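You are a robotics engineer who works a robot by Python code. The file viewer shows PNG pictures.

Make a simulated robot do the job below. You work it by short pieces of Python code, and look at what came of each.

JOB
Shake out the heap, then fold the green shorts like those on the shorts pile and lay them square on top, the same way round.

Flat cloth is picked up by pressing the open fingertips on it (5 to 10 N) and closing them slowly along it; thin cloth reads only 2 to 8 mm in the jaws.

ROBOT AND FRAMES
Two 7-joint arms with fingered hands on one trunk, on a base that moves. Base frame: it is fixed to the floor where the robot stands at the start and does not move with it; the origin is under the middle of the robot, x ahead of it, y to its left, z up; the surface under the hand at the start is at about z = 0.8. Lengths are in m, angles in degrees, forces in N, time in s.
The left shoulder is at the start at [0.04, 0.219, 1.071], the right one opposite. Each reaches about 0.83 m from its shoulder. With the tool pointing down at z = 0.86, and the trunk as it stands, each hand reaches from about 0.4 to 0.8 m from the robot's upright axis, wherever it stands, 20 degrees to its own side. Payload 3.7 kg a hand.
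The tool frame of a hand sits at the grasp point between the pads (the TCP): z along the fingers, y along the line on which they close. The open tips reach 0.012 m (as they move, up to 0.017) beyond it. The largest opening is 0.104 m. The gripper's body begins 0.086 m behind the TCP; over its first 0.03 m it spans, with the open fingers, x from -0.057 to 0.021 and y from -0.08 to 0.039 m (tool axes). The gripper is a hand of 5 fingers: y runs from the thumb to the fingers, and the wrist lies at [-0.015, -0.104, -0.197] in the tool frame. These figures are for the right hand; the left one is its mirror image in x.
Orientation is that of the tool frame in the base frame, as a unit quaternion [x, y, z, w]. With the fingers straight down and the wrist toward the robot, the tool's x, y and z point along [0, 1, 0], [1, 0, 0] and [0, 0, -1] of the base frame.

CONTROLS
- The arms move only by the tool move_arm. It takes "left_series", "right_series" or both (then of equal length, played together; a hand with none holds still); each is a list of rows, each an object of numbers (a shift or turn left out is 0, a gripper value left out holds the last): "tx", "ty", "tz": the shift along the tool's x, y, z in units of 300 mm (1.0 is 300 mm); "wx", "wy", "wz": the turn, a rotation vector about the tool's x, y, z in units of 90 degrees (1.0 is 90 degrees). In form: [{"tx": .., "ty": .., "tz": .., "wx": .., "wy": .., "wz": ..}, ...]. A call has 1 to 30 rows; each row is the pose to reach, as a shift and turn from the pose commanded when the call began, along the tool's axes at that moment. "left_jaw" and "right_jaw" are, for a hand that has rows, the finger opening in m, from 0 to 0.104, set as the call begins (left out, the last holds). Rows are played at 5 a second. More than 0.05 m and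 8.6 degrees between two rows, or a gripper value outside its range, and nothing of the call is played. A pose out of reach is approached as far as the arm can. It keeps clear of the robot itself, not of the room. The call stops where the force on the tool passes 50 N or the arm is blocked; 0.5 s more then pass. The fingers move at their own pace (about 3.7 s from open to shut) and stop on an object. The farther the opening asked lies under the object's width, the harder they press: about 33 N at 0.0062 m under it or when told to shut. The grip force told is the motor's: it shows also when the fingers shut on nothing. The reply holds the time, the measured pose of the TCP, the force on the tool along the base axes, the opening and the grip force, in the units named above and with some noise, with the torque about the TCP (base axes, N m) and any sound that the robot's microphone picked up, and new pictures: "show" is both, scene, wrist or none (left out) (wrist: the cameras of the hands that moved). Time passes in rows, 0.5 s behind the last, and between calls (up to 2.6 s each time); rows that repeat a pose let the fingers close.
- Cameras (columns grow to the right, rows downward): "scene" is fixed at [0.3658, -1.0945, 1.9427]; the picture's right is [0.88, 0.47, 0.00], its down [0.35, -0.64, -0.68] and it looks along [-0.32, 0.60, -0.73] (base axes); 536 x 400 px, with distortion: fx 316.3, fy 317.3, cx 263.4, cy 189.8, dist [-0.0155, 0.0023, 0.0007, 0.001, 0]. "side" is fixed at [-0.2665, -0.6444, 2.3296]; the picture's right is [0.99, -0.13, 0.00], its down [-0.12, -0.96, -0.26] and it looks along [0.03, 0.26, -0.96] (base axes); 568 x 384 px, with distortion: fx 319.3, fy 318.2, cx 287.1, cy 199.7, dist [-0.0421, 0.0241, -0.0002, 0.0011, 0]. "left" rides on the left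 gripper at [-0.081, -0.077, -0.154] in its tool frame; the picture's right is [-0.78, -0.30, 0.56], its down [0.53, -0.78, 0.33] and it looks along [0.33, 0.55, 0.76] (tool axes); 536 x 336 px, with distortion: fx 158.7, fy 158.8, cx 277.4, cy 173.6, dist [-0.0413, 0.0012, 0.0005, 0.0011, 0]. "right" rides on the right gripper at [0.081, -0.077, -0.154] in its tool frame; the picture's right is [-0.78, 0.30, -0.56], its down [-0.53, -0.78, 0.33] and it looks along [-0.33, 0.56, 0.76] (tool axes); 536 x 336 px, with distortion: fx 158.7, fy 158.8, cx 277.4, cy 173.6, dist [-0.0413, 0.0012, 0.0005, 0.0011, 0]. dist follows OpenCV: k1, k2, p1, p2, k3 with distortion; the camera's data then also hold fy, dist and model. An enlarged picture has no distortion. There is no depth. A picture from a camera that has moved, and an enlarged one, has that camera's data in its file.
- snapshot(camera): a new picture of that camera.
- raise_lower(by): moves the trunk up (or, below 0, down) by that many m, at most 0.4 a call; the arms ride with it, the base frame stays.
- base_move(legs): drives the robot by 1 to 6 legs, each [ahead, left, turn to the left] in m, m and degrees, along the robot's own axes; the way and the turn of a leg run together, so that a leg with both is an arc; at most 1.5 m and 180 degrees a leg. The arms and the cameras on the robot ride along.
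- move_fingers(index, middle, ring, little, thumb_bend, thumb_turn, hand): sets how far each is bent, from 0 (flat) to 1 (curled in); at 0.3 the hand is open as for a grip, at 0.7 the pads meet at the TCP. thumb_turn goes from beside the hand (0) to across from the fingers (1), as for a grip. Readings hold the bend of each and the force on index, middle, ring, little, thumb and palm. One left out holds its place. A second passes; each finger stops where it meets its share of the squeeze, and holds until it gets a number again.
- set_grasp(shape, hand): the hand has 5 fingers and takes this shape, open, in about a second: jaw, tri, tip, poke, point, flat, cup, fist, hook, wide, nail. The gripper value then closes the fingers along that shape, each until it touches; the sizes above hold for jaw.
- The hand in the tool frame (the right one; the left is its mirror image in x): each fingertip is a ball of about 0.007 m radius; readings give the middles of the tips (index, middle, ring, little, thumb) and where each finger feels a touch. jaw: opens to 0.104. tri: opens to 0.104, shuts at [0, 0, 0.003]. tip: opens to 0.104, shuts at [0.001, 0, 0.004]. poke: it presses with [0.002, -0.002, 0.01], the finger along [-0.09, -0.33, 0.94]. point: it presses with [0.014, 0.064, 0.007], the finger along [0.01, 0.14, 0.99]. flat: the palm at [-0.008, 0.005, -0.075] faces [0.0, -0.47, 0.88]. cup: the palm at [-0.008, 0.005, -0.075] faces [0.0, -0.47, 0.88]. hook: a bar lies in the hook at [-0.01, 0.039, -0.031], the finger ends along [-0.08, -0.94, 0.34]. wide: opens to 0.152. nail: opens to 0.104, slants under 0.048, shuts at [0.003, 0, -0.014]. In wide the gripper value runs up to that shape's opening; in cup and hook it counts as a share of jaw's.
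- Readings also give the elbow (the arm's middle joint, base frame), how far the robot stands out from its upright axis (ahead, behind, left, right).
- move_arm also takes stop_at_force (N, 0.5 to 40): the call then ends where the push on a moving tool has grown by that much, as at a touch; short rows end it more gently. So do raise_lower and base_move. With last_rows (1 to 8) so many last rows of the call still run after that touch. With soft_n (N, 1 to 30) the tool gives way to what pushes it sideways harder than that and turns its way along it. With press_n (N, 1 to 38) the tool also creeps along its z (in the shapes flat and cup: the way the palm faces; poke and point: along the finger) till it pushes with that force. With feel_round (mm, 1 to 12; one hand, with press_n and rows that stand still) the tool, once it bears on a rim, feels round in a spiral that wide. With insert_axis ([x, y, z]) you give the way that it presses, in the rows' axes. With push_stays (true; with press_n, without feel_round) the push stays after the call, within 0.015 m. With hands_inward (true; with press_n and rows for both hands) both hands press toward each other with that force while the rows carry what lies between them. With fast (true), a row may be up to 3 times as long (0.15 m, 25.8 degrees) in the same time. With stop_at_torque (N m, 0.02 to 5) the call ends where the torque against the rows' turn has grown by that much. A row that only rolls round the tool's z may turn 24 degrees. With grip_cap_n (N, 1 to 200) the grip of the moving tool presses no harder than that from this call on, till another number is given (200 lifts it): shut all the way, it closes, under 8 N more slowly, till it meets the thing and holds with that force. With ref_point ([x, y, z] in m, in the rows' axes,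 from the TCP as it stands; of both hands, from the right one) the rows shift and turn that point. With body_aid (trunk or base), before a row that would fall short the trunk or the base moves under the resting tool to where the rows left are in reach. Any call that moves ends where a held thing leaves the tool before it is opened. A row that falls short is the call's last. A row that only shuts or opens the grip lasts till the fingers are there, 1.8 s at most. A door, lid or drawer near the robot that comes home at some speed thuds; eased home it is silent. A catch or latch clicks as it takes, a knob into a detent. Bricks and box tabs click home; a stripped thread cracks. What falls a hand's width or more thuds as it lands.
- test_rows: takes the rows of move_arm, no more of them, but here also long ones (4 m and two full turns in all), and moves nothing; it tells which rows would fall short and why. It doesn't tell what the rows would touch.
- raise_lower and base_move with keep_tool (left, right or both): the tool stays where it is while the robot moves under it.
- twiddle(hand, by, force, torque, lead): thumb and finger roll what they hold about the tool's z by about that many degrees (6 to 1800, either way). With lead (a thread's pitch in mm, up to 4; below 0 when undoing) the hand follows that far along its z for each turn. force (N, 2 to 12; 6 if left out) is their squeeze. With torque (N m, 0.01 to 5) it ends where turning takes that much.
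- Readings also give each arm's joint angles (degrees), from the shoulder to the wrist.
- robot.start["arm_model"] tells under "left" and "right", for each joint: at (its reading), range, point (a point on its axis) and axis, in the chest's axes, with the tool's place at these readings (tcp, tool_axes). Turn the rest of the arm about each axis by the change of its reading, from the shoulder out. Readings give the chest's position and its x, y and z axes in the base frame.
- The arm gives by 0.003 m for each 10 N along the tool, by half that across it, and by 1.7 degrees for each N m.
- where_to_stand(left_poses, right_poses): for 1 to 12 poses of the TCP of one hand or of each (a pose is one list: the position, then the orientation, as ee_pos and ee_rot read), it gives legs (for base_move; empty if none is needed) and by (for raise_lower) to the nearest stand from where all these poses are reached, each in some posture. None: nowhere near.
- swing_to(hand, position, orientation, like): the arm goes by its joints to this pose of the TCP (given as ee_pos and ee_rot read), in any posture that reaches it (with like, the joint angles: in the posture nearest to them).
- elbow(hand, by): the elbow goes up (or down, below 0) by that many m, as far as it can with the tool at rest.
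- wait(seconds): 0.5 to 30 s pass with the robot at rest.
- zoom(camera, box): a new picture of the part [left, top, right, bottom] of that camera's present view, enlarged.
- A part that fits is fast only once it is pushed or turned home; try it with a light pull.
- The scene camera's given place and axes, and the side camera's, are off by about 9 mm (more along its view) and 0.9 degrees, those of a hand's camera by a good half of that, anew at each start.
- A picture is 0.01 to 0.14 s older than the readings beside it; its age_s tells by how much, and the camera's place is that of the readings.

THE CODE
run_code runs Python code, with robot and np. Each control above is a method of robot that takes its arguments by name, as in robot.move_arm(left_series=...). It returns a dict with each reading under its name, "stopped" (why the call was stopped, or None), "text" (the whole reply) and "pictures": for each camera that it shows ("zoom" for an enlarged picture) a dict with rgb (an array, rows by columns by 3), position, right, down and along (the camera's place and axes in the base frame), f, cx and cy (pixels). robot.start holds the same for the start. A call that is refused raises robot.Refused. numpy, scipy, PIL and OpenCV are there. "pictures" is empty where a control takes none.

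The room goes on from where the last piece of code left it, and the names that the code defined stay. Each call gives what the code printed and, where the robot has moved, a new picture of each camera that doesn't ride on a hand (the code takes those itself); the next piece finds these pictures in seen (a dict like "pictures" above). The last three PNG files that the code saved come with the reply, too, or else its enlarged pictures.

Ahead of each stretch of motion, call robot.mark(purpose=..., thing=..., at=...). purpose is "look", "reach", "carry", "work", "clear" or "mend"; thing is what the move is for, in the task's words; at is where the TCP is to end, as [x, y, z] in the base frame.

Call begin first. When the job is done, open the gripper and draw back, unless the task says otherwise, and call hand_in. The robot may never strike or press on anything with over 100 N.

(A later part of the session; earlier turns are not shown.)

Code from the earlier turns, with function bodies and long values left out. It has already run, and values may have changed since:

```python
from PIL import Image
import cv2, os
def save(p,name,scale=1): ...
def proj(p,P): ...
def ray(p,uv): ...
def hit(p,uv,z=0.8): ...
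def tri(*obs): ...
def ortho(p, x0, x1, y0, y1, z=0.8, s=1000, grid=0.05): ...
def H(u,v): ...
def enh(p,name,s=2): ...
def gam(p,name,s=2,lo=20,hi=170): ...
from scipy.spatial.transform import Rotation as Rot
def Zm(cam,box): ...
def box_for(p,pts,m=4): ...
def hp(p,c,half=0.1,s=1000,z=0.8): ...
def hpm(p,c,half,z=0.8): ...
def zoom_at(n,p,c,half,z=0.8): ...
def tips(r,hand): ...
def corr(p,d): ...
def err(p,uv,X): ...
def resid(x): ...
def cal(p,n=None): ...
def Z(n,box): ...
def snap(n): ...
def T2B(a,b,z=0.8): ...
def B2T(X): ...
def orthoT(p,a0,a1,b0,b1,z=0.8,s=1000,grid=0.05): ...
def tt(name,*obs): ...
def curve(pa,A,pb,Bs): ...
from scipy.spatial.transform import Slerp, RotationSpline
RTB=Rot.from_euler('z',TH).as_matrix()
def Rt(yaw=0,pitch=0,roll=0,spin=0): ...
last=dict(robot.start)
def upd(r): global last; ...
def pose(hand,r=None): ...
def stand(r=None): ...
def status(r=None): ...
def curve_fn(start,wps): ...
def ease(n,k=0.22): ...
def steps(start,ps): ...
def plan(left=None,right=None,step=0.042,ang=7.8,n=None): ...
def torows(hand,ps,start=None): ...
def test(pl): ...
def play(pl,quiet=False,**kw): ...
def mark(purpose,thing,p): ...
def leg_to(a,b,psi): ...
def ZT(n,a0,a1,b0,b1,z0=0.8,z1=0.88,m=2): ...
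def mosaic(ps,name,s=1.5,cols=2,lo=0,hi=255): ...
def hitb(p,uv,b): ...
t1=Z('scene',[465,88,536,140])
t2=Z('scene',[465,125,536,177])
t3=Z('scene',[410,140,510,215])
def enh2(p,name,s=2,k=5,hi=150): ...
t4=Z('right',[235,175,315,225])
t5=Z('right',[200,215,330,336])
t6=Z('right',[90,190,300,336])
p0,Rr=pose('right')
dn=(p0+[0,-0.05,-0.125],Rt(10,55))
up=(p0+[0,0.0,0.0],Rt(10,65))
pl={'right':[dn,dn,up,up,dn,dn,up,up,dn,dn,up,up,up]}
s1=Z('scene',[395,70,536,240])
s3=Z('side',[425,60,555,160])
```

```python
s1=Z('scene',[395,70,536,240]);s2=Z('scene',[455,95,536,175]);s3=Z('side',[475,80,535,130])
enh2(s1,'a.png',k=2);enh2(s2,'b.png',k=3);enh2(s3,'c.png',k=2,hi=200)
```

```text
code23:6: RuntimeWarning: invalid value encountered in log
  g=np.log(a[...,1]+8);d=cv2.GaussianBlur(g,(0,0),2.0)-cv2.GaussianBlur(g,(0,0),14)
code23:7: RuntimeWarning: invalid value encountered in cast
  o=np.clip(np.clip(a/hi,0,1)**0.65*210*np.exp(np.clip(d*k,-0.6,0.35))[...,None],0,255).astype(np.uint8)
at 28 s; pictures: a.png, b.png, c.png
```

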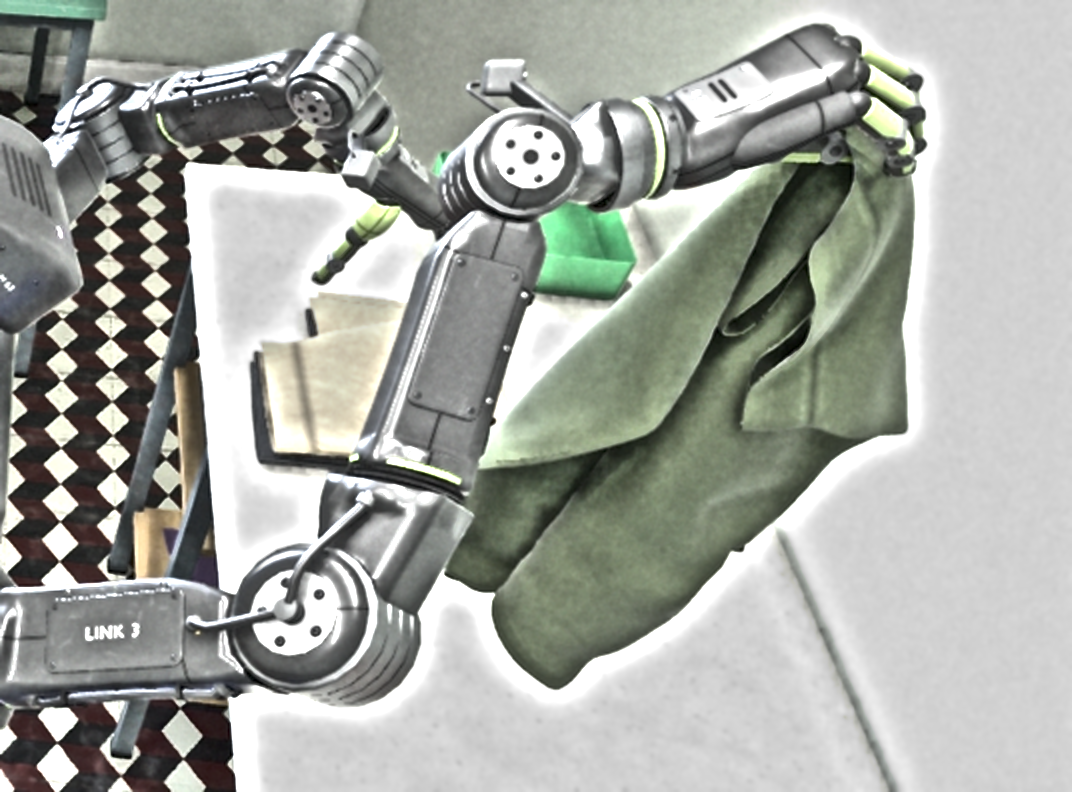

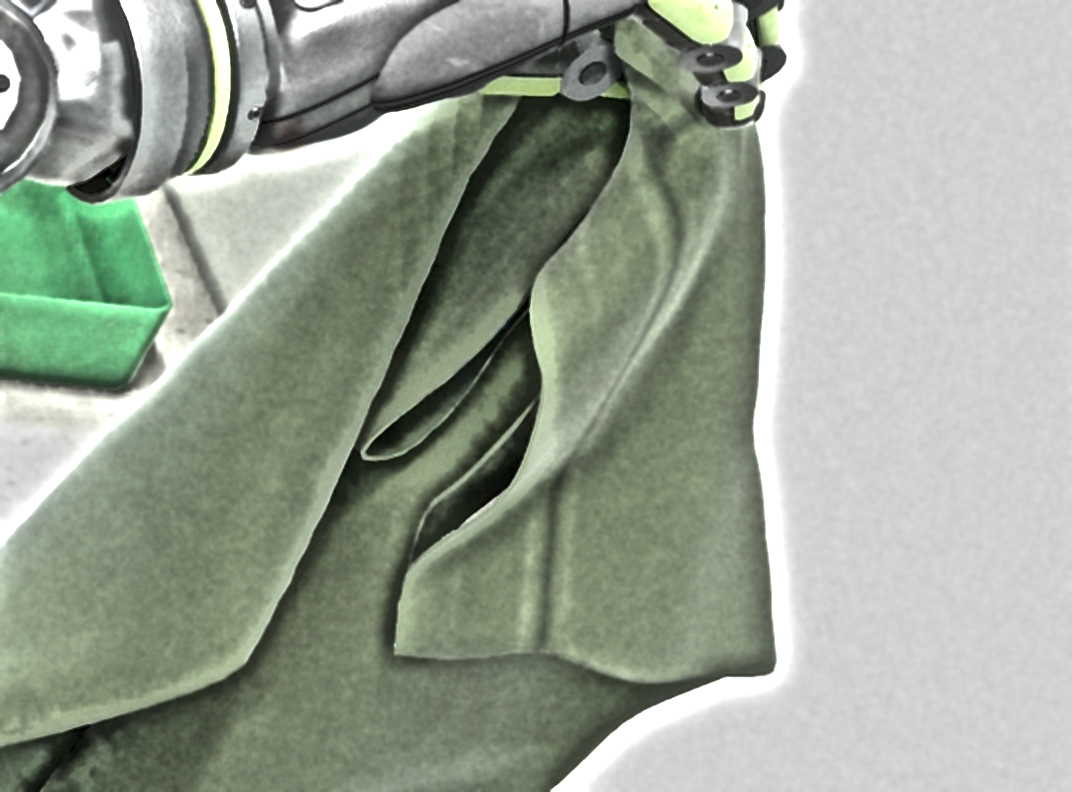

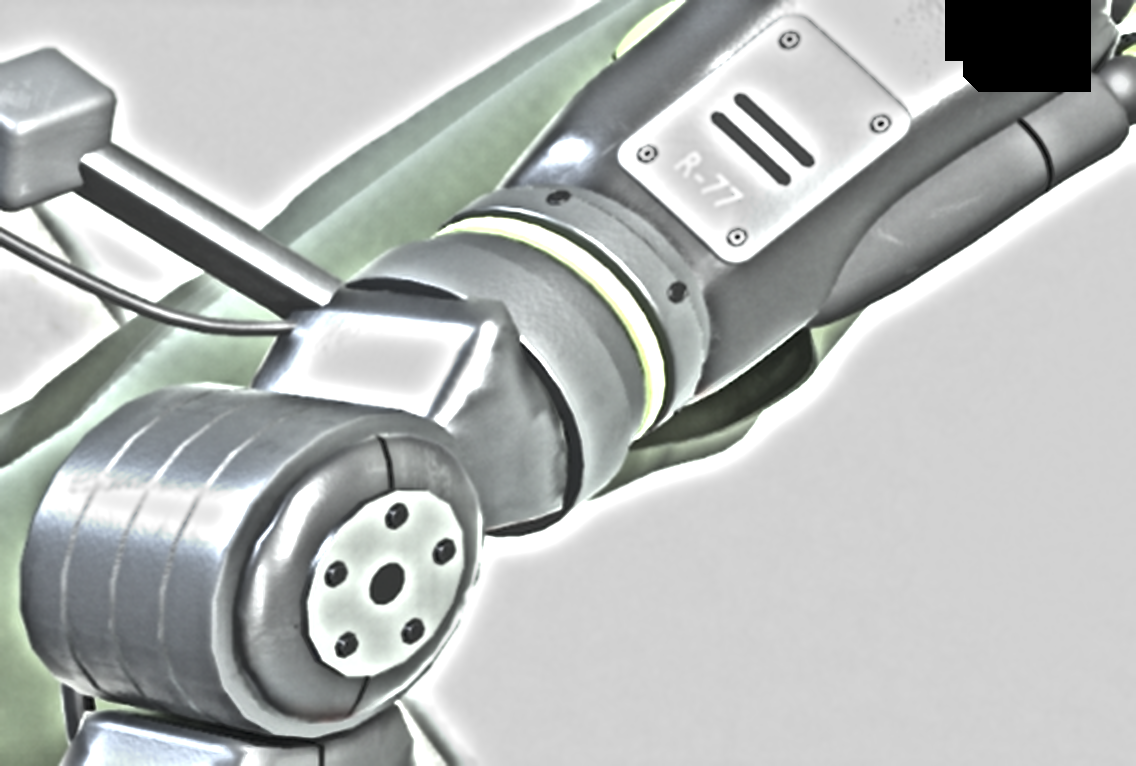

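```python
def enh2(p,name,s=2,k=5,hi=150):
    a=np.asarray(p['rgb']).astype(np.float32)
    a=np.clip(cv2.resize(a,None,fx=s,fy=s,interpolation=cv2.INTER_CUBIC),0,255)
    g=np.log(a[...,1]+8);d=cv2.GaussianBlur(g,(0,0),2.0)-cv2.GaussianBlur(g,(0,0),14)
    o=np.clip(np.clip(a/hi,0,1)**0.65*210*np.exp(np.clip(d*k,-0.6,0.35))[...,None],0,255).astype(np.uint8)
    if name: Image.fromarray(o).save(name)
    return o
AM=robot.start['arm_model']
def rodr(ax,t):
    K=np.array([[0,-ax[2],ax[1]],[ax[2],0,-ax[0]],[-ax[1],ax[0],0]]);return np.eye(3)+np.sin(t)*K+(1-np.cos(t))*K@K
AMn={h:dict(at=np.array(m['at']),pt=np.array(m['point']),ax=np.array(m['axis'])/np.linalg.norm(m['axis'],axis=1)[:,None],tcp=np.array(m['tcp']),R=Rot.from_matrix(np.array(m['tool_axes']).T).as_matrix(),rg=np.array(m['range'])) for h,m in AM.items()}
def fk(h,q):
    m=AMn[h];Rm=np.eye(3);t=np.zeros(3);P=[];A=[]
    for i in range(7):
        P.append(Rm@m['pt'][i]+t);A.append(Rm@m['ax'][i])
        Ri=rodr(m['ax'][i],np.radians(q[i]-m['at'][i]));t=t+Rm@(m['pt'][i]-Ri@m['pt'][i]);Rm=Rm@Ri
    return Rm@m['tcp']+t,Rm@m['R'],np.array(P),np.array(A)
def chest(st_=None):
    if st_ is None: st_=(*stand(),last['chest position'][2])
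    return np.array([st_[0],st_[1],st_[3]]),Rot.from_euler('z',st_[2],degrees=True).as_matrix()
def ik(h,p,Rr,q0,st_=None,it=60,elb=None):
    c,Rc_=chest(st_);p=Rc_.T@(np.array(p)-c);Rr=Rc_.T@Rr;q=np.array(q0,float);rg=AMn[h]['rg']
    for k in range(it):
        x,Rm,P,A=fk(h,q);e=np.r_[p-x,0.25*Rot.from_matrix(Rr@Rm.T).as_rotvec()]
        J=np.vstack([np.cross(A,x-P).T,0.25*A.T])
        if np.linalg.norm(e)<2e-4 and k>12:break
        Jp=J.T@np.linalg.inv(J@J.T+2e-4*np.eye(6))
        s=(q-rg.mean(1))/((rg[:,1]-rg[:,0])/2);g=-0.25*s**7
        if elb is not None:
            Je=np.zeros(7);Je[:3]=np.cross(A[:3],P[3]-P[:3])[:,2];g=g+3*Je*(elb-c[2]-P[3][2])
        dq=Jp@e+((np.eye(7)-Jp@J)@g if k<it-8 else 0)
        dq*=min(1,0.3/(np.abs(dq).max()+1e-9));q=np.clip(q+np.degrees(dq),rg[:,0]+2,rg[:,1]-2)
    x,Rm,P,A=fk(h,q)
    return q,np.linalg.norm(p-x),np.degrees(Rot.from_matrix(Rr@Rm.T).magnitude())
def spheres(h,q,st_=None):
    c,Rc_=chest(st_);x,Rm,P,A=fk(h,q);sx=1 if h=='right' else -1;S=[]
    for t in np.linspace(0.25,1,5):S.append((*(P[1]+(P[3]-P[1])*t),0.05))
    for t in np.linspace(0.15,1,7):S.append((*(P[3]+(P[5]-P[3])*t),0.045))
    for pt,rr in(((-0.015,-0.06,-0.145),0.04),((-0.017,-0.015,-0.095),0.042),((-0.017,0.02,-0.06),0.04),((-0.012,0,-0.015),0.03),((0.081,-0.077,-0.154),0.025)):
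        S.append((*(x+Rm@(np.array(pt)*[sx,1,1])),rr))
    S=np.array(S);S[:,:3]=S[:,:3]@Rc_.T+c;return S
def clear(SL,SR):
    return (np.linalg.norm(SL[:,None,:3]-SR[None,:,:3],axis=-1)-SL[:,None,3]-SR[None,:,3]).min()
def bodyclear(S,st_=None):
    c,Rc_=chest(st_);Q=(S[3:,:3]-c)@Rc_;o=[]
    for lo,hi in(((-0.1,-0.14,-0.3),(0.11,0.14,0.1)),((-0.03,-0.12,0.17),(0.16,0.12,0.36))):
        o.append((np.linalg.norm(np.maximum(0,np.maximum(np.array(lo)-Q,Q-np.array(hi))),axis=1)-S[3:,3]).min())
    return min(o)
qL0=np.array(last['left_joint angles']);qR0=np.array(last['right_joint angles'])
c,Rc_=chest();print(Rc_@fk('right',qR0)[0]+c,pose('right')[0])
def Rzy(z,y):
    z=np.array(z,float);z/=np.linalg.norm(z);y=np.array(y,float);y-=z*(y@z);y/=np.linalg.norm(y);return np.array([np.cross(y,z),y,z]).T
def hand_shake(az,el,h='left'):
    az,el=np.radians([az,el]);z=[np.cos(az)*np.cos(el),np.sin(az)*np.cos(el),np.sin(el)];s=1 if h=='left' else -1
    return Rzy(z,[-s*np.sin(az),s*np.cos(az),0])
for pR in((0.55,-0.28,1.46),(0.55,-0.36,1.46),(0.55,-0.2,1.46),(0.6,-0.3,1.44)):
  for yaw in(10,-15,-35,-55):
    qR,e1,e2=ik('right',pR,Rt(yaw,55),qR0,elb=1.35)
    A_=np.array(pR)+Rot.from_euler('z',yaw-10,degrees=True).apply([0.03,-0.05,-0.18])
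    o=[]
    for el in(0,30):
        qL,f1,f2=ik('left',A_,hand_shake(yaw-10,el),qL0,elb=1.0)
        o.append((round(f1,3),round(f2),round(clear(spheres('left',qL),spheres('right',qR)),3),qL[4:].round().tolist()))
    print(pR,yaw,round(e1,3),round(e2),qR[4:].round(),o)
# head position from the pictures
print('head',tri((cal(seen['scene'],'scene'),(338,128)),(cal(seen['side'],'side'),(397,152))))
```

```text
[ 0.54452805 -0.28130067  1.46234815] [ 0.54756773 -0.27970959  1.4601    ]
(0.55, -0.28, 1.46) 10 0.0 0 [-118.   59. -133.] [(np.float64(0.122), 10, np.float64(0.06), [-19.0, -105.0, 155.0]), (np.float64(0.118), 13, np.float64(0.155), [-55.0, -96.0, 170.0])]
(0.55, -0.28, 1.46) -15 0.0 0 [-128.   76. -121.] [(np.float64(0.0), 0, np.float64(0.054), [-23.0, -97.0, 138.0]), (np.float64(0.0), 0, np.float64(0.096), [-55.0, -79.0, 164.0])]
(0.55, -0.28, 1.46) -35 0.006 1 [-124.   80. -128.] [(np.float64(0.0), 0, np.float64(0.029), [-2.0, -88.0, 137.0]), (np.float64(0.0), 0, np.float64(0.071), [-41.0, -63.0, 156.0])]
(0.55, -0.28, 1.46) -55 0.08 3 [-132.   97. -120.] [(np.float64(0.0), 0, np.float64(0.005), [21.0, -72.0, 131.0]), (np.float64(0.0), 0, np.float64(0.075), [-16.0, -50.0, 148.0])]
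(0.55, -0.36, 1.46) 10 0.0 0 [-114.   57. -140.] [(np.float64(0.247), 21, np.float64(0.079), [-6.0, -108.0, 162.0]), (np.float64(0.265), 26, np.float64(0.14), [-50.0, -100.0, 170.0])]
(0.55, -0.36, 1.46) -15 0.0 0 [-129.   75. -123.] [(np.float64(0.081), 7, np.float64(0.067), [-8.0, -94.0, 154.0]), (np.float64(0.109), 13, np.float64(0.142), [-49.0, -83.0, 170.0])]
(0.55, -0.36, 1.46) -35 0.0 0 [-130.   86. -120.] [(np.float64(0.0), 0, np.float64(0.039), [-5.0, -85.0, 143.0]), (np.float64(0.012), 1, np.float64(0.09), [-45.0, -66.0, 168.0])]
(0.55, -0.36, 1.46) -55 0.018 2 [-130.   92. -122.] [(np.float64(0.0), 0, np.float64(0.018), [13.0, -71.0, 134.0]), (np.float64(0.0), 0, np.float64(0.063), [-28.0, -47.0, 153.0])]
(0.55, -0.2, 1.46) 10 0.0 0 [-120.   59. -129.] [(np.float64(0.013), 1, np.float64(0.083), [-41.0, -106.0, 139.0]), (np.float64(0.0), 0, np.float64(0.115), [-66.0, -91.0, 163.0])]
(0.55, -0.2, 1.46) -15 0.0 0 [-119.   72. -123.] [(np.float64(0.0), 0, np.float64(0.058), [-18.0, -100.0, 133.0]), (np.float64(0.0), 0, np.float64(0.096), [-50.0, -77.0, 157.0])]
(0.55, -0.2, 1.46) -35 0.062 3 [-126.   86. -120.] [(np.float64(0.0), 0, np.float64(0.023), [6.0, -89.0, 134.0]), (np.float64(0.0), 0, np.float64(0.08), [-31.0, -64.0, 151.0])]
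(0.55, -0.2, 1.46) -55 0.16 7 [-135.  102. -117.] [(np.float64(0.0), 0, np.float64(0.033), [30.0, -71.0, 129.0]), (np.float64(0.0), 0, np.float64(0.111), [-4.0, -50.0, 144.0])]
(0.6, -0.3, 1.44) 10 0.0 0 [-117.   51. -136.] [(np.float64(0.186), 16, np.float64(0.065), [-13.0, -99.0, 162.0]), (np.float64(0.191), 22, np.float64(0.137), [-56.0, -93.0, 170.0])]
(0.6, -0.3, 1.44) -15 0.0 0 [-128.   69. -121.] [(np.float64(0.007), 1, np.float64(0.07), [-20.0, -87.0, 146.0]), (np.float64(0.045), 8, np.float64(0.128), [-59.0, -71.0, 170.0])]
(0.6, -0.3, 1.44) -35 0.006 1 [-125.   74. -126.] [(np.float64(0.0), 0, np.float64(0.045), [-4.0, -78.0, 139.0]), (np.float64(0.0), 0, np.float64(0.085), [-48.0, -53.0, 162.0])]
(0.6, -0.3, 1.44) -55 0.076 3 [-134.   92. -117.] [(np.float64(0.0), 0, np.float64(0.015), [18.0, -63.0, 129.0]), (np.float64(0.0), 0, np.float64(0.08), [-20.0, -38.0, 147.0])]
head (array([ 0.1796, -0.2358,  1.3075]), array([0.0023, 0.0023]))
at 28 s; pictures: none, as the robot has not moved
```

```python
s1=Z('scene',[385,70,536,240]);s3=Z('side',[425,60,555,160]);s4=snap('right');s5=snap('left')
def notbg(p):
    a=np.asarray(p['rgb']).astype(np.float32);r,g,b=a[...,0],a[...,1],a[...,2]
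    green=(g-b>0.16*g)&(g>r*1.04)&(r>0.6*g)
    rob=(a.max(-1)-a.min(-1)<25)&(a.mean(-1)<(0.62*np.percentile(a.mean(-1),85)))
    return green,rob
A_,B_,Z_=np.meshgrid(np.arange(0.35,0.75,0.004),np.arange(-0.45,-0.1,0.004),np.arange(0.9,1.47,0.01),indexing='ij')
V=np.stack([A_,B_,Z_],-1)@RTB.T
occ=np.ones(A_.shape,bool);ms=[]
for p,userob in((s1,1),(s3,2),(s4,1)):
    g,rb=notbg(p)
    if userob==2:
        a=np.asarray(p['rgb']).astype(np.float32);rb=(a[...,2]>=a[...,1]-2)|(a.mean(-1)<150)
    if p is s4: rb=np.asarray(p['rgb']).mean(-1)<60
    m=cv2.morphologyEx((g|rb).astype(np.uint8),cv2.MORPH_CLOSE,np.ones((9,9),np.uint8));ms.append(np.dstack([m*255,g*255,m*0]).astype(np.uint8))
    uv=np.round(proj(p,V)).astype(int);ins=(uv[...,0]>=0)&(uv[...,0]<m.shape[1])&(uv[...,1]>=0)&(uv[...,1]<m.shape[0])
    val=np.ones_like(occ);val[ins]=m[uv[...,1][ins],uv[...,0][ins]]>0;occ&=val
sl=[]
for z in(1.35,1.3,1.25,1.2,1.15,1.1,1.05,1.0):
    k=int(round((z-0.9)/0.01));im=np.dstack([occ[::-1,::-1,k]*200]*3).astype(np.uint8);im=cv2.resize(im,None,fx=4,fy=4,interpolation=0)
    for a in np.arange(0.4,0.75,0.05):cv2.line(im,(0,int((0.75-a)*1000)),(400,int((0.75-a)*1000)),(90,90,0));cv2.putText(im,f'{a:.2f}',(0,int((0.75-a)*1000)),0,0.35,(255,80,80))
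    for b in np.arange(-0.4,-0.1,0.05):cv2.line(im,(int((-0.1-b)*1000),0),(int((-0.1-b)*1000),400),(90,90,0));cv2.putText(im,f'{b:.2f}',(int((-0.1-b)*1000),395),0,0.35,(255,80,80))
    cv2.putText(im,str(z),(5,15),0,0.5,(0,255,0));sl.append(im)
mosaic(sl,'a.png',s=1,cols=4);mosaic(ms,'b.png',s=0.8,cols=3)
```

```text
code28:17: RuntimeWarning: invalid value encountered in cast
  uv=np.round(proj(p,V)).astype(int);ins=(uv[...,0]>=0)&(uv[...,0]<m.shape[1])&(uv[...,1]>=0)&(uv[...,1]<m.shape[0])
at 32 s; pictures: a.png, b.png
```

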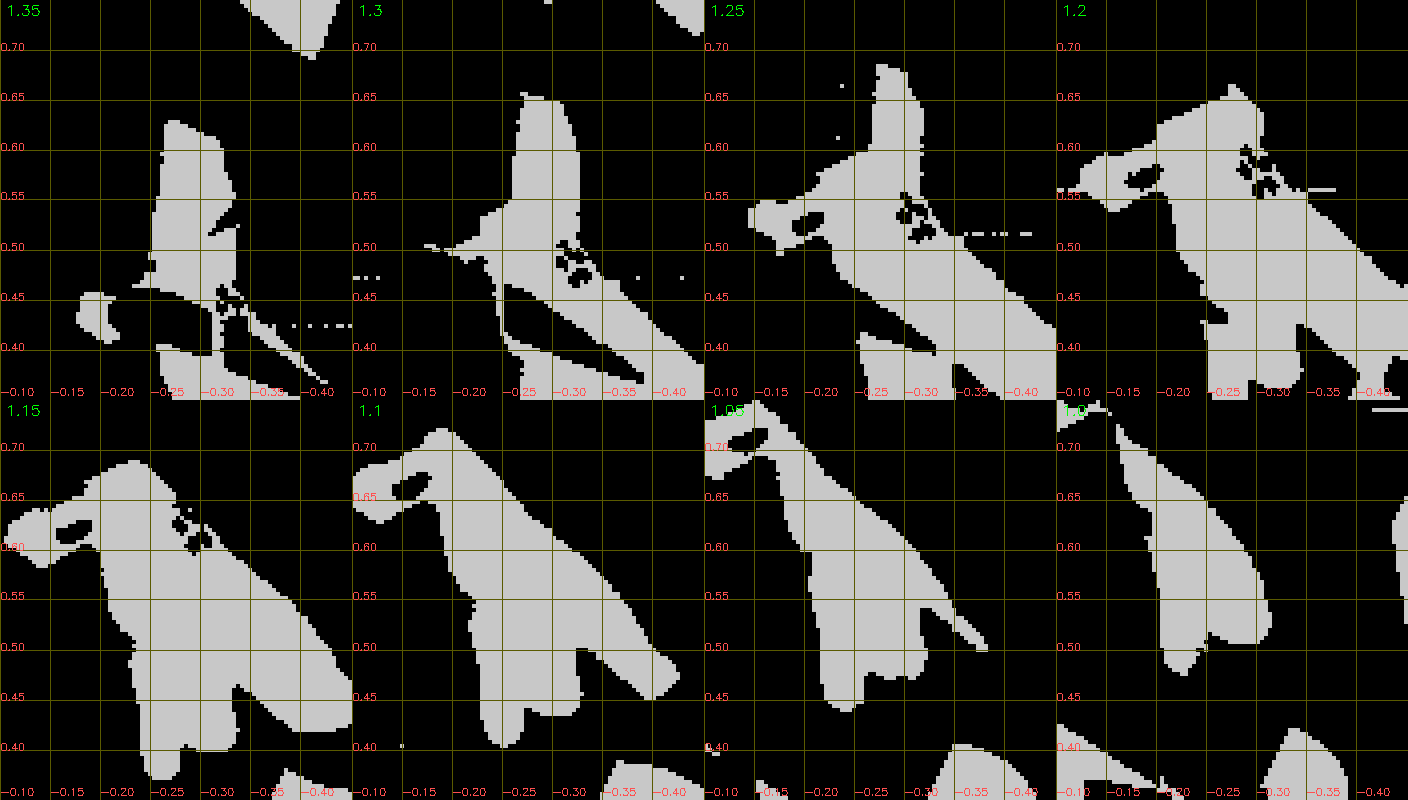

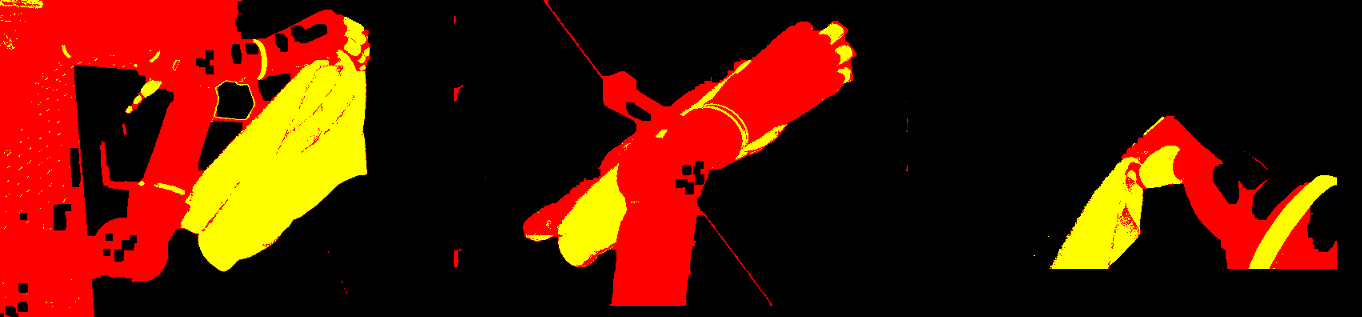

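```python
import time
def bodyclear(S,st_=None):
    c,Rc_=chest(st_);Q=(S[3:,:3]-c)@Rc_;o=[]
    for lo,hi in(((-0.1,-0.14,-0.3),(0.11,0.14,0.1)),((-0.03,-0.11,0.2),(0.20,0.11,0.36))):
        o.append((np.linalg.norm(np.maximum(0,np.maximum(np.array(lo)-Q,Q-np.array(hi))),axis=1)-S[3:,3]).min())
    return min(o)
def jm(h,q):
    rg=AMn[h]['rg'];return np.minimum(q-rg[:,0],rg[:,1]-q).min()
rng=np.random.default_rng(0);res=[];t0=time.time()
a0,b0,_=stand()
while time.time()-t0<45:
    pR=np.array([rng.uniform(0.42,0.62),rng.uniform(-0.5,-0.2),rng.uniform(1.36,1.55)]);yaw=rng.uniform(-80,-25);pit=rng.uniform(30,60);zc=rng.choice([1.07,1.22])
    st_=(a0,b0,0,zc)
    qR,e1,e2=ik('right',pR,Rt(yaw,pit),qR0,st_,it=30,elb=zc+0.2)
    if e1>0.002 or e2>1: continue
    SR=spheres('right',qR,st_)
    A_=pR+Rot.from_euler('z',yaw-10,degrees=True).apply([0.035,-0.035,-0.19])
    el=rng.uniform(0,50);RL=hand_shake(yaw+18,el)
    qL,f1,f2=ik('left',A_,RL,qL0,st_,it=30,elb=zc-0.05)
    if f1>0.002 or f2>1: continue
    qP,g1,g2=ik('left',A_-0.08*RL[:,2],RL,qL,st_,it=25,elb=zc-0.05)
    if g1>0.002 or g2>1: continue
    cl=min(clear(spheres('left',q,st_),SR) for q in(qL,qP));bc=min(bodyclear(S,st_) for S in(SR,spheres('left',qL,st_),spheres('left',qP,st_)))
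    res.append((min(cl,bc+0.02),cl,bc,pR.round(2),round(yaw),round(pit),zc,round(el),round(min(jm('right',qR),jm('left',qL),jm('left',qP))),qR.round(),qL.round()))
res.sort(key=lambda x:-x[0]);print(len(res))
for x in res[:25]:print(np.round(x[1:3],3),*x[3:])
```

```text
328
[0.112 0.061] [ 0.52 -0.4   1.41] -62 31 1.22 1 3 [ 141.    3. -118.   61. -106.  112.  -91.] [ 62. -16. -70.  89. -29. -87. 156.]
[0.111 0.06 ] [ 0.57 -0.41  1.39] -61 55 1.22 8 4 [ 134.    1. -125.   68. -127.  110.  -84.] [ 55. -19. -64.  74. -45. -70. 164.]
[0.102 0.059] [ 0.54 -0.33  1.44] -40 45 1.22 7 2 [ 139.    6. -107.   74. -124.  104.  -94.] [ 62. -21. -64.  78. -45. -96. 158.]
[0.137 0.055] [ 0.54 -0.34  1.43] -45 50 1.22 19 2 [ 140.    5. -113.   77. -125.  106.  -89.] [ 55. -21. -65.  76. -60. -85. 170.]
[0.12  0.054] [ 0.55 -0.28  1.4 ] -35 44 1.22 7 7 [ 135.    1. -106.   72. -124.  101.  -91.] [ 56. -16. -62.  79. -51. -95. 159.]
[0.141 0.054] [ 0.58 -0.37  1.39] -56 42 1.22 14 2 [ 132.    0. -115.   59. -123.  107.  -91.] [ 51. -20. -61.  71. -56. -69. 170.]
[0.095 0.051] [ 0.53 -0.42  1.47] -66 43 1.22 11 2 [ 140.    1. -118.   53. -121.  113. -100.] [ 62. -21. -64.  82. -37. -75. 160.]
[0.102 0.048] [ 0.45 -0.46  1.43] -74 31 1.22 4 2 [ 155.    7. -134.   72.  -89.  113.  -85.] [ 60. -21. -73.  93. -30. -83. 156.]
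[0.102 0.048] [ 0.51 -0.29  1.43] -37 30 1.22 8 5 [ 140.    3. -100.   66. -111.  105.  -99.] [  56.  -18.  -64.   86.  -53. -100.  154.]
[0.118 0.046] [ 0.53 -0.32  1.37] -38 42 1.22 1 3 [ 138.    8. -109.   85. -120.  104.  -84.] [ 55. -20. -66.  79. -47. -99. 157.]
[0.114 0.046] [ 0.49 -0.42  1.43] -66 40 1.22 5 2 [ 148.    3. -127.   71. -103.  113.  -86.] [ 60. -18. -70.  91. -33. -84. 156.]
[0.135 0.046] [ 0.56 -0.29  1.43] -37 53 1.22 18 4 [ 137.   -0. -110.   72. -130.  100.  -90.] [ 56. -17. -61.  76. -59. -88. 168.]
[0.118 0.046] [ 0.54 -0.27  1.39] -28 52 1.22 7 4 [ 136.    5. -108.   86. -131.   99.  -83.] [ 55. -19. -62.  75. -56. -99. 160.]
[0.147 0.046] [ 0.58 -0.38  1.36] -60 35 1.22 12 3 [ 129.   -1. -115.   52. -119.  109.  -91.] [ 48. -18. -60.  74. -55. -63. 169.]
[0.111 0.046] [ 0.49 -0.38  1.44] -57 35 1.22 11 2 [ 146.    4. -115.   66. -107.  113.  -93.] [ 58. -19. -69.  90. -44. -88. 159.]
[0.133 0.045] [ 0.58 -0.34  1.38] -54 30 1.22 10 7 [ 129.   -4. -108.   46. -118.  107.  -99.] [ 52. -15. -62.  79. -50. -73. 165.]
[0.112 0.043] [ 0.53 -0.3   1.45] -35 55 1.22 14 3 [ 141.    4. -108.   80. -130.  102.  -91.] [ 60. -20. -63.  79. -55. -97. 160.]
[0.098 0.042] [ 0.58 -0.25  1.4 ] -30 49 1.22 3 8 [ 132.   -3. -108.   68. -130.   95.  -90.] [ 58. -15. -59.  76. -49. -95. 157.]
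[0.111 0.041] [ 0.5  -0.32  1.38] -44 38 1.22 1 6 [ 142.    5. -111.   82. -110.  108.  -82.] [  54.  -17.  -69.   90.  -45. -100.  153.]
[0.089 0.041] [ 0.59 -0.27  1.45] -28 39 1.22 6 3 [ 132.   -3.  -98.   51. -125.   90. -108.] [ 67. -20. -58.  65. -47. -95. 160.]
[0.066 0.04 ] [ 0.57 -0.45  1.44] -77 43 1.22 14 2 [ 125.  -12. -121.   15. -131.  108. -112.] [ 56. -21. -56.  75. -40. -51. 161.]
[0.082 0.04 ] [ 0.59 -0.42  1.43] -71 46 1.22 14 3 [ 125.  -12. -121.   23. -130.  106. -107.] [ 55. -20. -55.  74. -45. -53. 163.]
[0.067 0.04 ] [ 0.59 -0.27  1.49] -30 55 1.22 9 2 [ 136.   -2. -105.   59. -134.   89. -102.] [ 71. -21. -57.  66. -46. -95. 159.]
[0.09  0.039] [ 0.52 -0.32  1.47] -43 44 1.22 9 4 [ 142.    2. -106.   67. -121.  106.  -98.] [ 63. -19. -63.  85. -45. -97. 154.]
[0.124 0.038] [ 0.52 -0.24  1.4 ] -32 32 1.22 8 11 [ 137.   -1.  -99.   67. -113.  103.  -95.] [  52.  -12.  -63.   90.  -56. -100.  155.]
at 32 s; pictures: none, as the robot has not moved
```

```python
pR=np.array([0.555,-0.27,1.295]);RR=Rt(-35,48)
A_=pR+Rot.from_euler('z',-45,degrees=True).apply([0.035,-0.035,-0.195]);print(A_)
RL=hand_shake(-25,5)
pre=A_-0.11*RL[:,2]-0.01*RL[:,1];print(pre)
mid=Rot.from_matrix([pose('left')[1],RL]);mid=Slerp([0,1],mid)(0.6).as_matrix()
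pl=plan(left=[((0.42,-0.10,1.075),mid),(pre,RL)],right=[(pR,RR)],step=0.04)
print(len(pl['left']))
t=test(pl)
pl2={'left':pl['left']+[(pre+(A_+0.02*RL[:,2]-pre)*k/3,RL) for k in(1,2,3)],'right':pl['right']+[pl['right'][-1]]*3}
t=test(pl2)
```

```text
[ 0.555      -0.31949747  1.1       ]
[ 0.45145933 -0.28224944  1.09041287]
17
left hand would fall short: row 10, 11, 12, 13, 14 (row 10: joint 4 at its end (1 is at the shoulder); short by 0.025 m and 8.0 degrees; another posture of the arm reaches the last pose; with body_aid the robot looks for a place from which the rows are in reach)
left fingertips at the last pose, as now bent (base frame): [[0.527, -0.065, 1.098], [0.529, -0.064, 1.081], [0.527, -0.063, 1.064], [0.509, -0.064, 1.047], [0.514, -0.181, 1.092]]
right fingertips at the last pose, as now bent (base frame): [[0.622, -0.071, 1.294], [0.618, -0.086, 1.294], [0.606, -0.102, 1.294], [0.594, -0.114, 1.304], [0.609, -0.073, 1.285]]
left hand would fall short: row 10, 11, 12, 13, 14 (row 10: joint 4 at its end (1 is at the shoulder); short by 0.025 m and 8.0 degrees; another posture of the arm reaches the last pose; with body_aid the robot looks for a place from which the rows are in reach)
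left fingertips at the last pose, as now bent (base frame): [[0.657, -0.068, 1.109], [0.659, -0.068, 1.092], [0.657, -0.066, 1.075], [0.639, -0.067, 1.058], [0.644, -0.185, 1.103]]
right fingertips at the last pose, as now bent (base frame): [[0.622, -0.071, 1.294], [0.618, -0.086, 1.294], [0.606, -0.102, 1.294], [0.594, -0.114, 1.304], [0.609, -0.073, 1.285]]
at 33 s; pictures: scene, side
```

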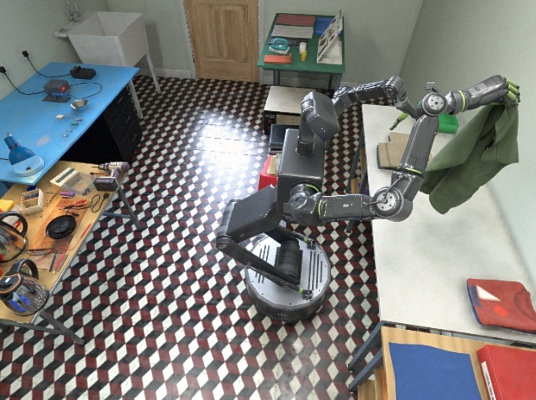

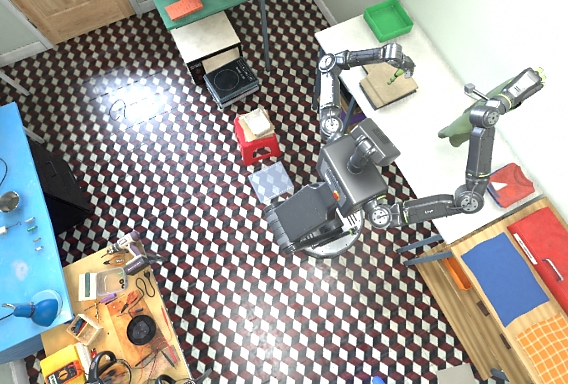

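```python
pR=np.array([0.585,-0.265,1.29]);RR=Rt(-35,50)
A_=pR+Rot.from_euler('z',-45,degrees=True).apply([0.035,-0.035,-0.195]);print(A_)
RL=hand_shake(-27,3)
pre=A_-0.11*RL[:,2]-0.01*RL[:,1];print(pre)
mid=Slerp([0,1],Rot.from_matrix([pose('left')[1],hand_shake(-50,0)]))(0.62).as_matrix()
pl=plan(left=[((0.435,-0.14,1.09),mid),(pre,RL)],right=[(pR,RR)],step=0.04)
print(len(pl['left']))
pl2={'left':pl['left']+[(pre+(A_+0.02*RL[:,2]-pre)*k/3,RL) for k in(1,2,3)],'right':pl['right']+[pl['right'][-1]]*3}
t=test(pl2)
def sim(pl,st_=None,qs=None,v=True):
    q={h:np.array(last[h+'_joint angles']) for h in('left','right')} if qs is None else dict(qs);n=len(list(pl.values())[0])
    for i in range(n):
        e={}
        for h in pl: q[h],e1,e2=ik(h,*pl[h][i],q[h],st_,it=20);e[h]=(round(float(e1),3),round(e2))
        SL,SR=spheres('left',q['left'],st_),spheres('right',q['right'],st_)
        if v:print(i,e,'clr',round(clear(SL,SR),3),round(bodyclear(SL,st_),3),round(bodyclear(SR,st_),3),q['left'].round(),q['right'].round())
    return q
q=sim(pl2)
```

```text
[ 0.585      -0.31449747  1.095     ]
[ 0.4825837  -0.27353702  1.08924304]
17
every row is in reach
left fingertips at the last pose, as now bent (base frame): [[0.685, -0.055, 1.103], [0.687, -0.054, 1.086], [0.685, -0.053, 1.069], [0.666, -0.053, 1.053], [0.668, -0.171, 1.097]]
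right fingertips at the last pose, as now bent (base frame): [[0.649, -0.056, 1.29], [0.645, -0.072, 1.289], [0.632, -0.088, 1.289], [0.621, -0.099, 1.298], [0.636, -0.059, 1.28]]
0 {'left': (0.0, 0), 'right': (0.0, 0)} clr 0.275 0.197 0.096 [101.  66. -65. 110.  82. -93.  43.] [ 133.   23.  -80.   76. -136.   57. -121.]
1 {'left': (0.0, 0), 'right': (0.0, 0)} clr 0.257 0.189 0.09 [105.  67. -70. 112.  83. -89.  49.] [ 138.   22.  -88.   76. -134.   57. -116.]
2 {'left': (0.0, 0), 'right': (0.0, 0)} clr 0.231 0.178 0.085 [107.  66. -73. 114.  84. -85.  57.] [ 140.   21.  -92.   77. -133.   58. -112.]
3 {'left': (0.0, 0), 'right': (0.0, 0)} clr 0.204 0.166 0.079 [107.  66. -74. 118.  83. -80.  67.] [ 141.   20.  -95.   77. -133.   61. -109.]
4 {'left': (0.0, 0), 'right': (0.0, 0)} clr 0.181 0.155 0.074 [107.  65. -74. 122.  80. -76.  78.] [ 141.   18.  -97.   77. -133.   64. -106.]
5 {'left': (0.0, 0), 'right': (0.0, 0)} clr 0.163 0.14 0.07 [106.  64. -74. 126.  75. -72.  90.] [ 142.   16.  -99.   77. -133.   68. -104.]
6 {'left': (0.0, 0), 'right': (0.0, 0)} clr 0.151 0.125 0.066 [104.  62. -74. 129.  68. -69. 103.] [ 142.   14. -101.   77. -133.   71. -102.]
7 {'left': (0.0, 0), 'right': (0.0, 0)} clr 0.146 0.113 0.062 [101.  59. -73. 133.  59. -69. 115.] [ 142.   12. -103.   76. -132.   74. -100.]
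8 {'left': (0.0, 0), 'right': (0.0, 0)} clr 0.135 0.106 0.059 [ 95.  55. -70. 136.  48. -72. 127.] [ 142.   10. -104.   75. -131.   76.  -99.]
9 {'left': (0.0, 0), 'right': (0.0, 0)} clr 0.12 0.1 0.056 [ 87.  47. -66. 138.  36. -82. 136.] [ 142.    8. -106.   73. -130.   79.  -98.]
10 {'left': (0.0, 0), 'right': (0.0, 0)} clr 0.111 0.105 0.051 [ 78.  36. -61. 138.  22. -94. 139.] [ 141.    5. -107.   71. -129.   82.  -97.]
11 {'left': (0.0, 0), 'right': (0.0, 0)} clr 0.103 0.11 0.049 [  68.   24.  -57.  136.    6. -102.  135.] [ 141.    3. -109.   69. -128.   84.  -96.]
12 {'left': (0.0, 0), 'right': (0.0, 0)} clr 0.095 0.111 0.045 [  56.   11.  -52.  132.  -15. -103.  126.] [ 140.    0. -110.   67. -127.   86.  -95.]
13 {'left': (0.0, 0), 'right': (0.0, 0)} clr 0.089 0.079 0.036 [ 45.  -2. -49. 126. -34. -95. 119.] [ 139.   -2. -111.   64. -126.   89.  -95.]
14 {'left': (0.0, 0), 'right': (0.0, 0)} clr 0.086 0.054 0.028 [ 40.  -9. -49. 120. -45. -90. 122.] [ 138.   -4. -112.   61. -125.   90.  -95.]
15 {'left': (0.0, 0), 'right': (0.0, 0)} clr 0.082 0.048 0.023 [ 40. -11. -50. 116. -50. -89. 128.] [ 137.   -6. -113.   59. -124.   92.  -95.]
16 {'left': (0.0, 0), 'right': (0.0, 0)} clr 0.081 0.048 0.02 [ 40. -12. -51. 113. -53. -89. 131.] [ 137.   -7. -113.   58. -124.   92.  -95.]
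17 {'left': (0.0, 0), 'right': (0.0, 0)} clr 0.085 0.064 0.02 [ 46. -13. -50. 103. -49. -86. 136.] [ 137.   -7. -113.   58. -124.   92.  -95.]
18 {'left': (0.0, 0), 'right': (0.0, 0)} clr 0.1 0.078 0.02 [ 51. -13. -49.  93. -46. -82. 141.] [ 137.   -7. -113.   58. -124.   92.  -95.]
19 {'left': (0.0, 0), 'right': (0.0, 0)} clr 0.123 0.09 0.02 [ 57. -15. -49.  81. -44. -78. 147.] [ 137.   -7. -113.   58. -124.   92.  -95.]
at 33 s; pictures: scene, side
```

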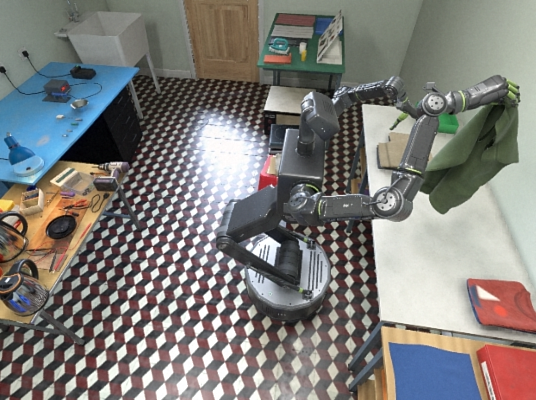

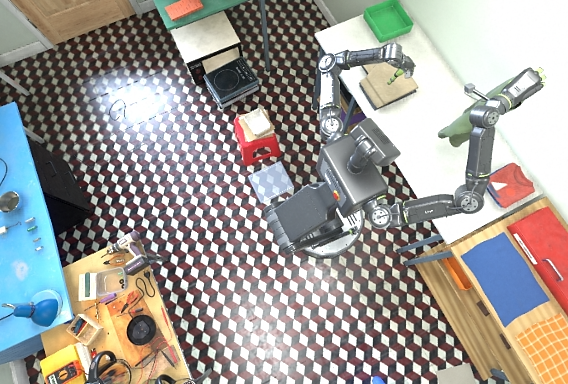

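```python
mark('reach','waistband corner of the green shorts',pre)
r=play(pl,left_jaw=0.05)
```

```text
rows 17
t 37.7 stopped None stand [-0.028 -0.222 -0.2  ] chest z 1.0702
  left [ 0.4823 -0.2751  1.0902] z [ 0.89 -0.46  0.05] y [ 0.46  0.89 -0.  ] F [0.5 0.2 0. ] w 0.0496 g 0.0 ff [0.0, 0.0, 0.0, 0.0, 0.0, 0.0] elbow [ 0.3  -0.01  0.95] q [66.1, 1.8, -70.9, 113.3, -29.4, -110.4, 153.9]
  right [ 0.5855 -0.2656  1.2896] z [ 0.63 -0.44 -0.64] y [ 0.53 -0.37  0.77] F [ 2.1  2.2 -1.6] w 0.0 g 33.0 ff [0.0, 0.2, 0.0, 0.0, 0.0, 0.1] elbow [ 0.26 -0.4   1.26] q [128.0, -4.0, -96.1, 58.7, -142.1, 99.9, -102.1]
["left joints allow a turn about the tool's z of: [240.0, -60.0]", "right joints allow a turn about the tool's z of: [20.0, -70.0]"]
at 38 s; pictures: scene, side
```

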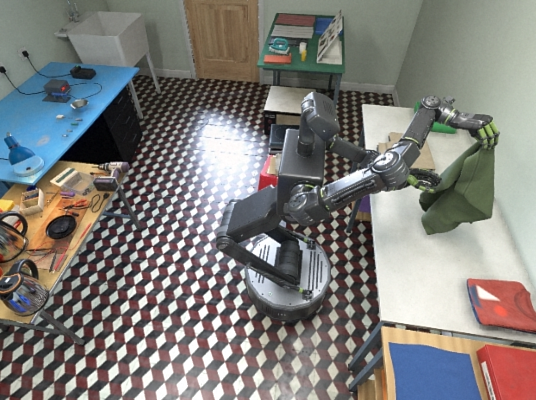

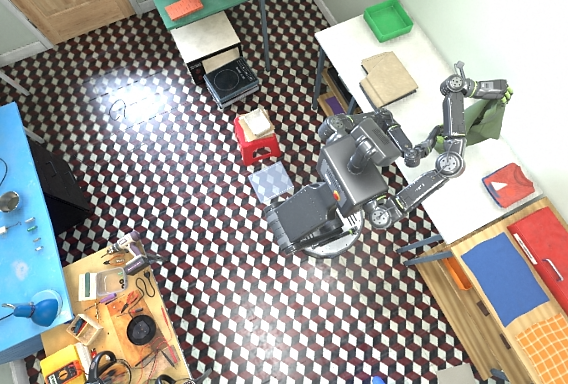

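```python
l1=snap('left');s1=ZT('scene',0.45,0.7,-0.4,-0.2,0.95,1.32);s3=ZT('side',0.45,0.7,-0.4,-0.2,0.95,1.32)
enh2(l1,'a.png',k=1.5,hi=190);enh2(s1,'b.png',k=2);enh2(s3,'c.png',k=2,hi=220)
```

```text
at 40 s; pictures: a.png, b.png, c.png
```

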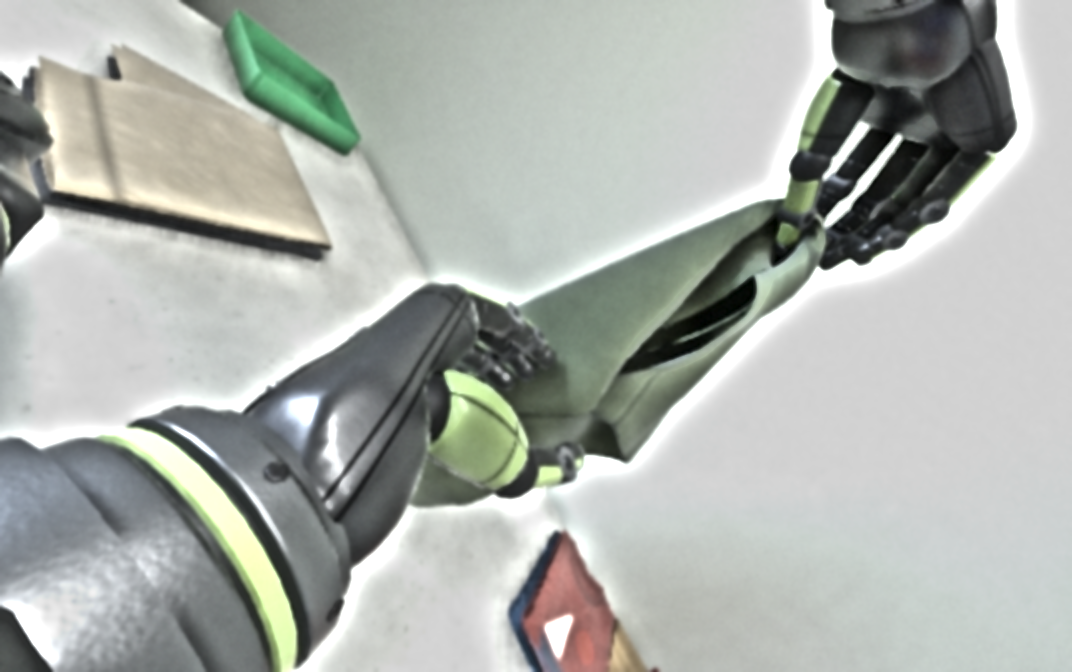

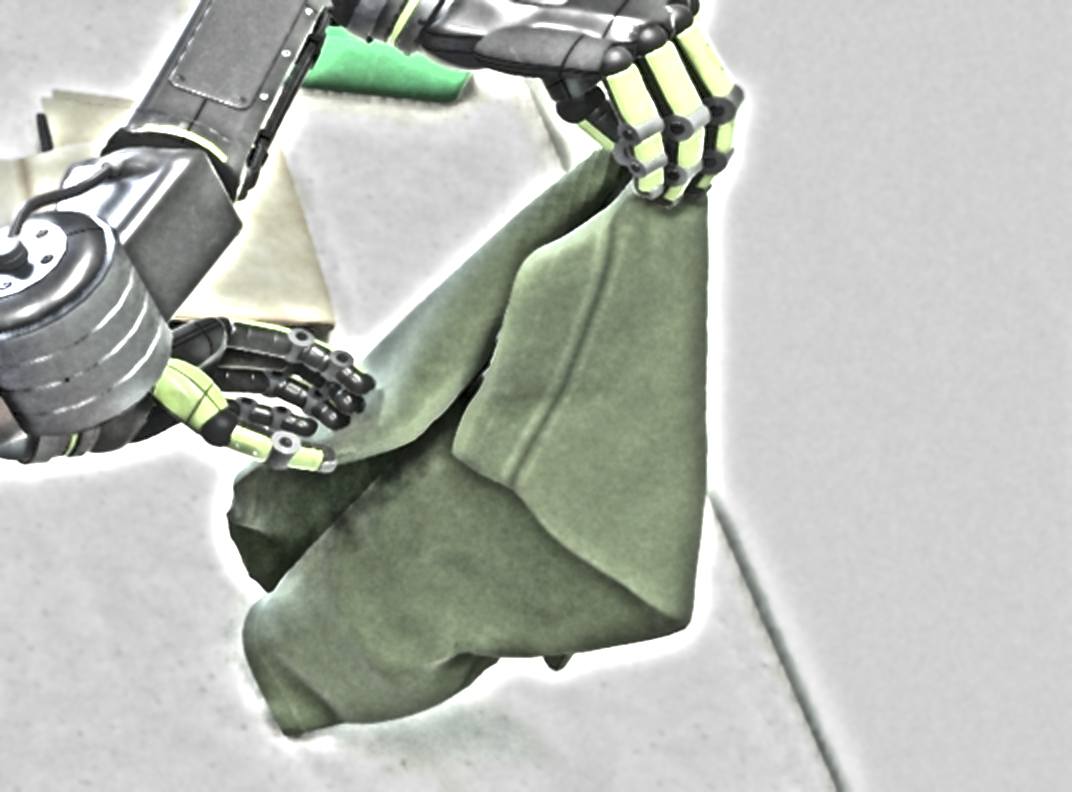

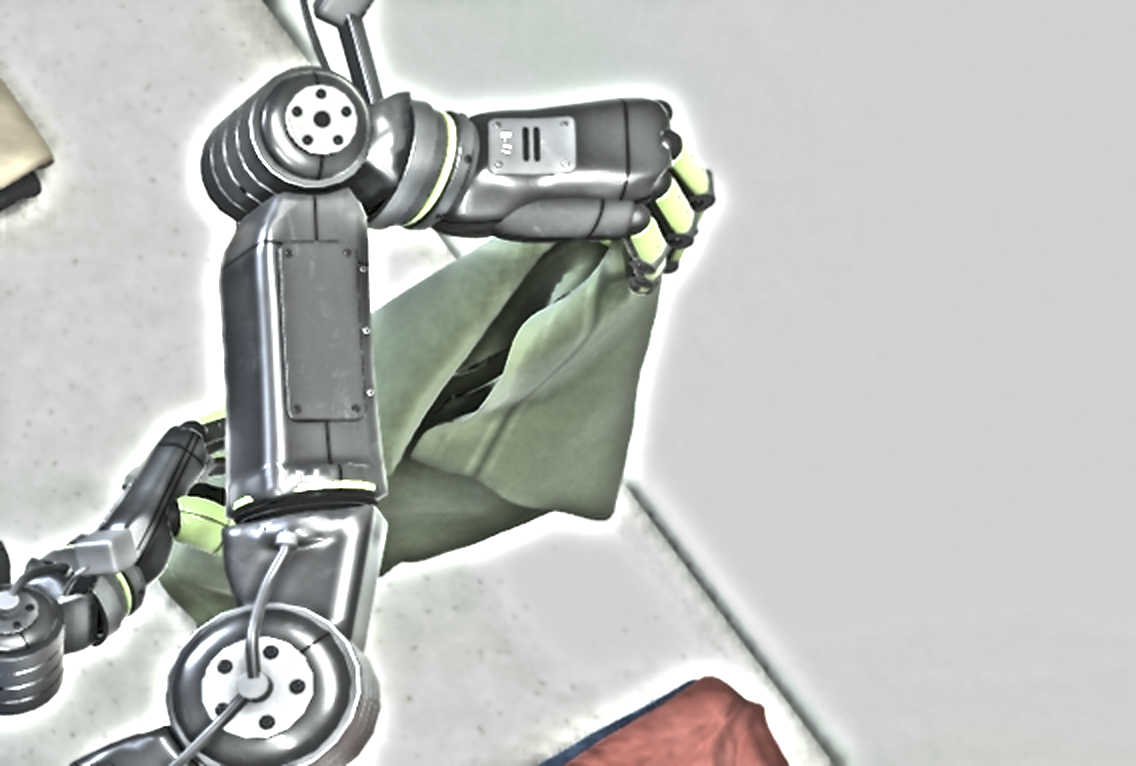

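```python
l2=Z('left',[270,140,390,240]);s2=ZT('scene',0.52,0.62,-0.34,-0.26,1.05,1.2,m=0);s4=ZT('side',0.52,0.62,-0.34,-0.26,1.05,1.2,m=0)
enh2(l2,'a.png',k=1.5,hi=150);enh2(s2,'b.png',k=2);enh2(s4,'c.png',k=2,hi=200)
```

```text
at 40 s; pictures: a.png, b.png, c.png
```

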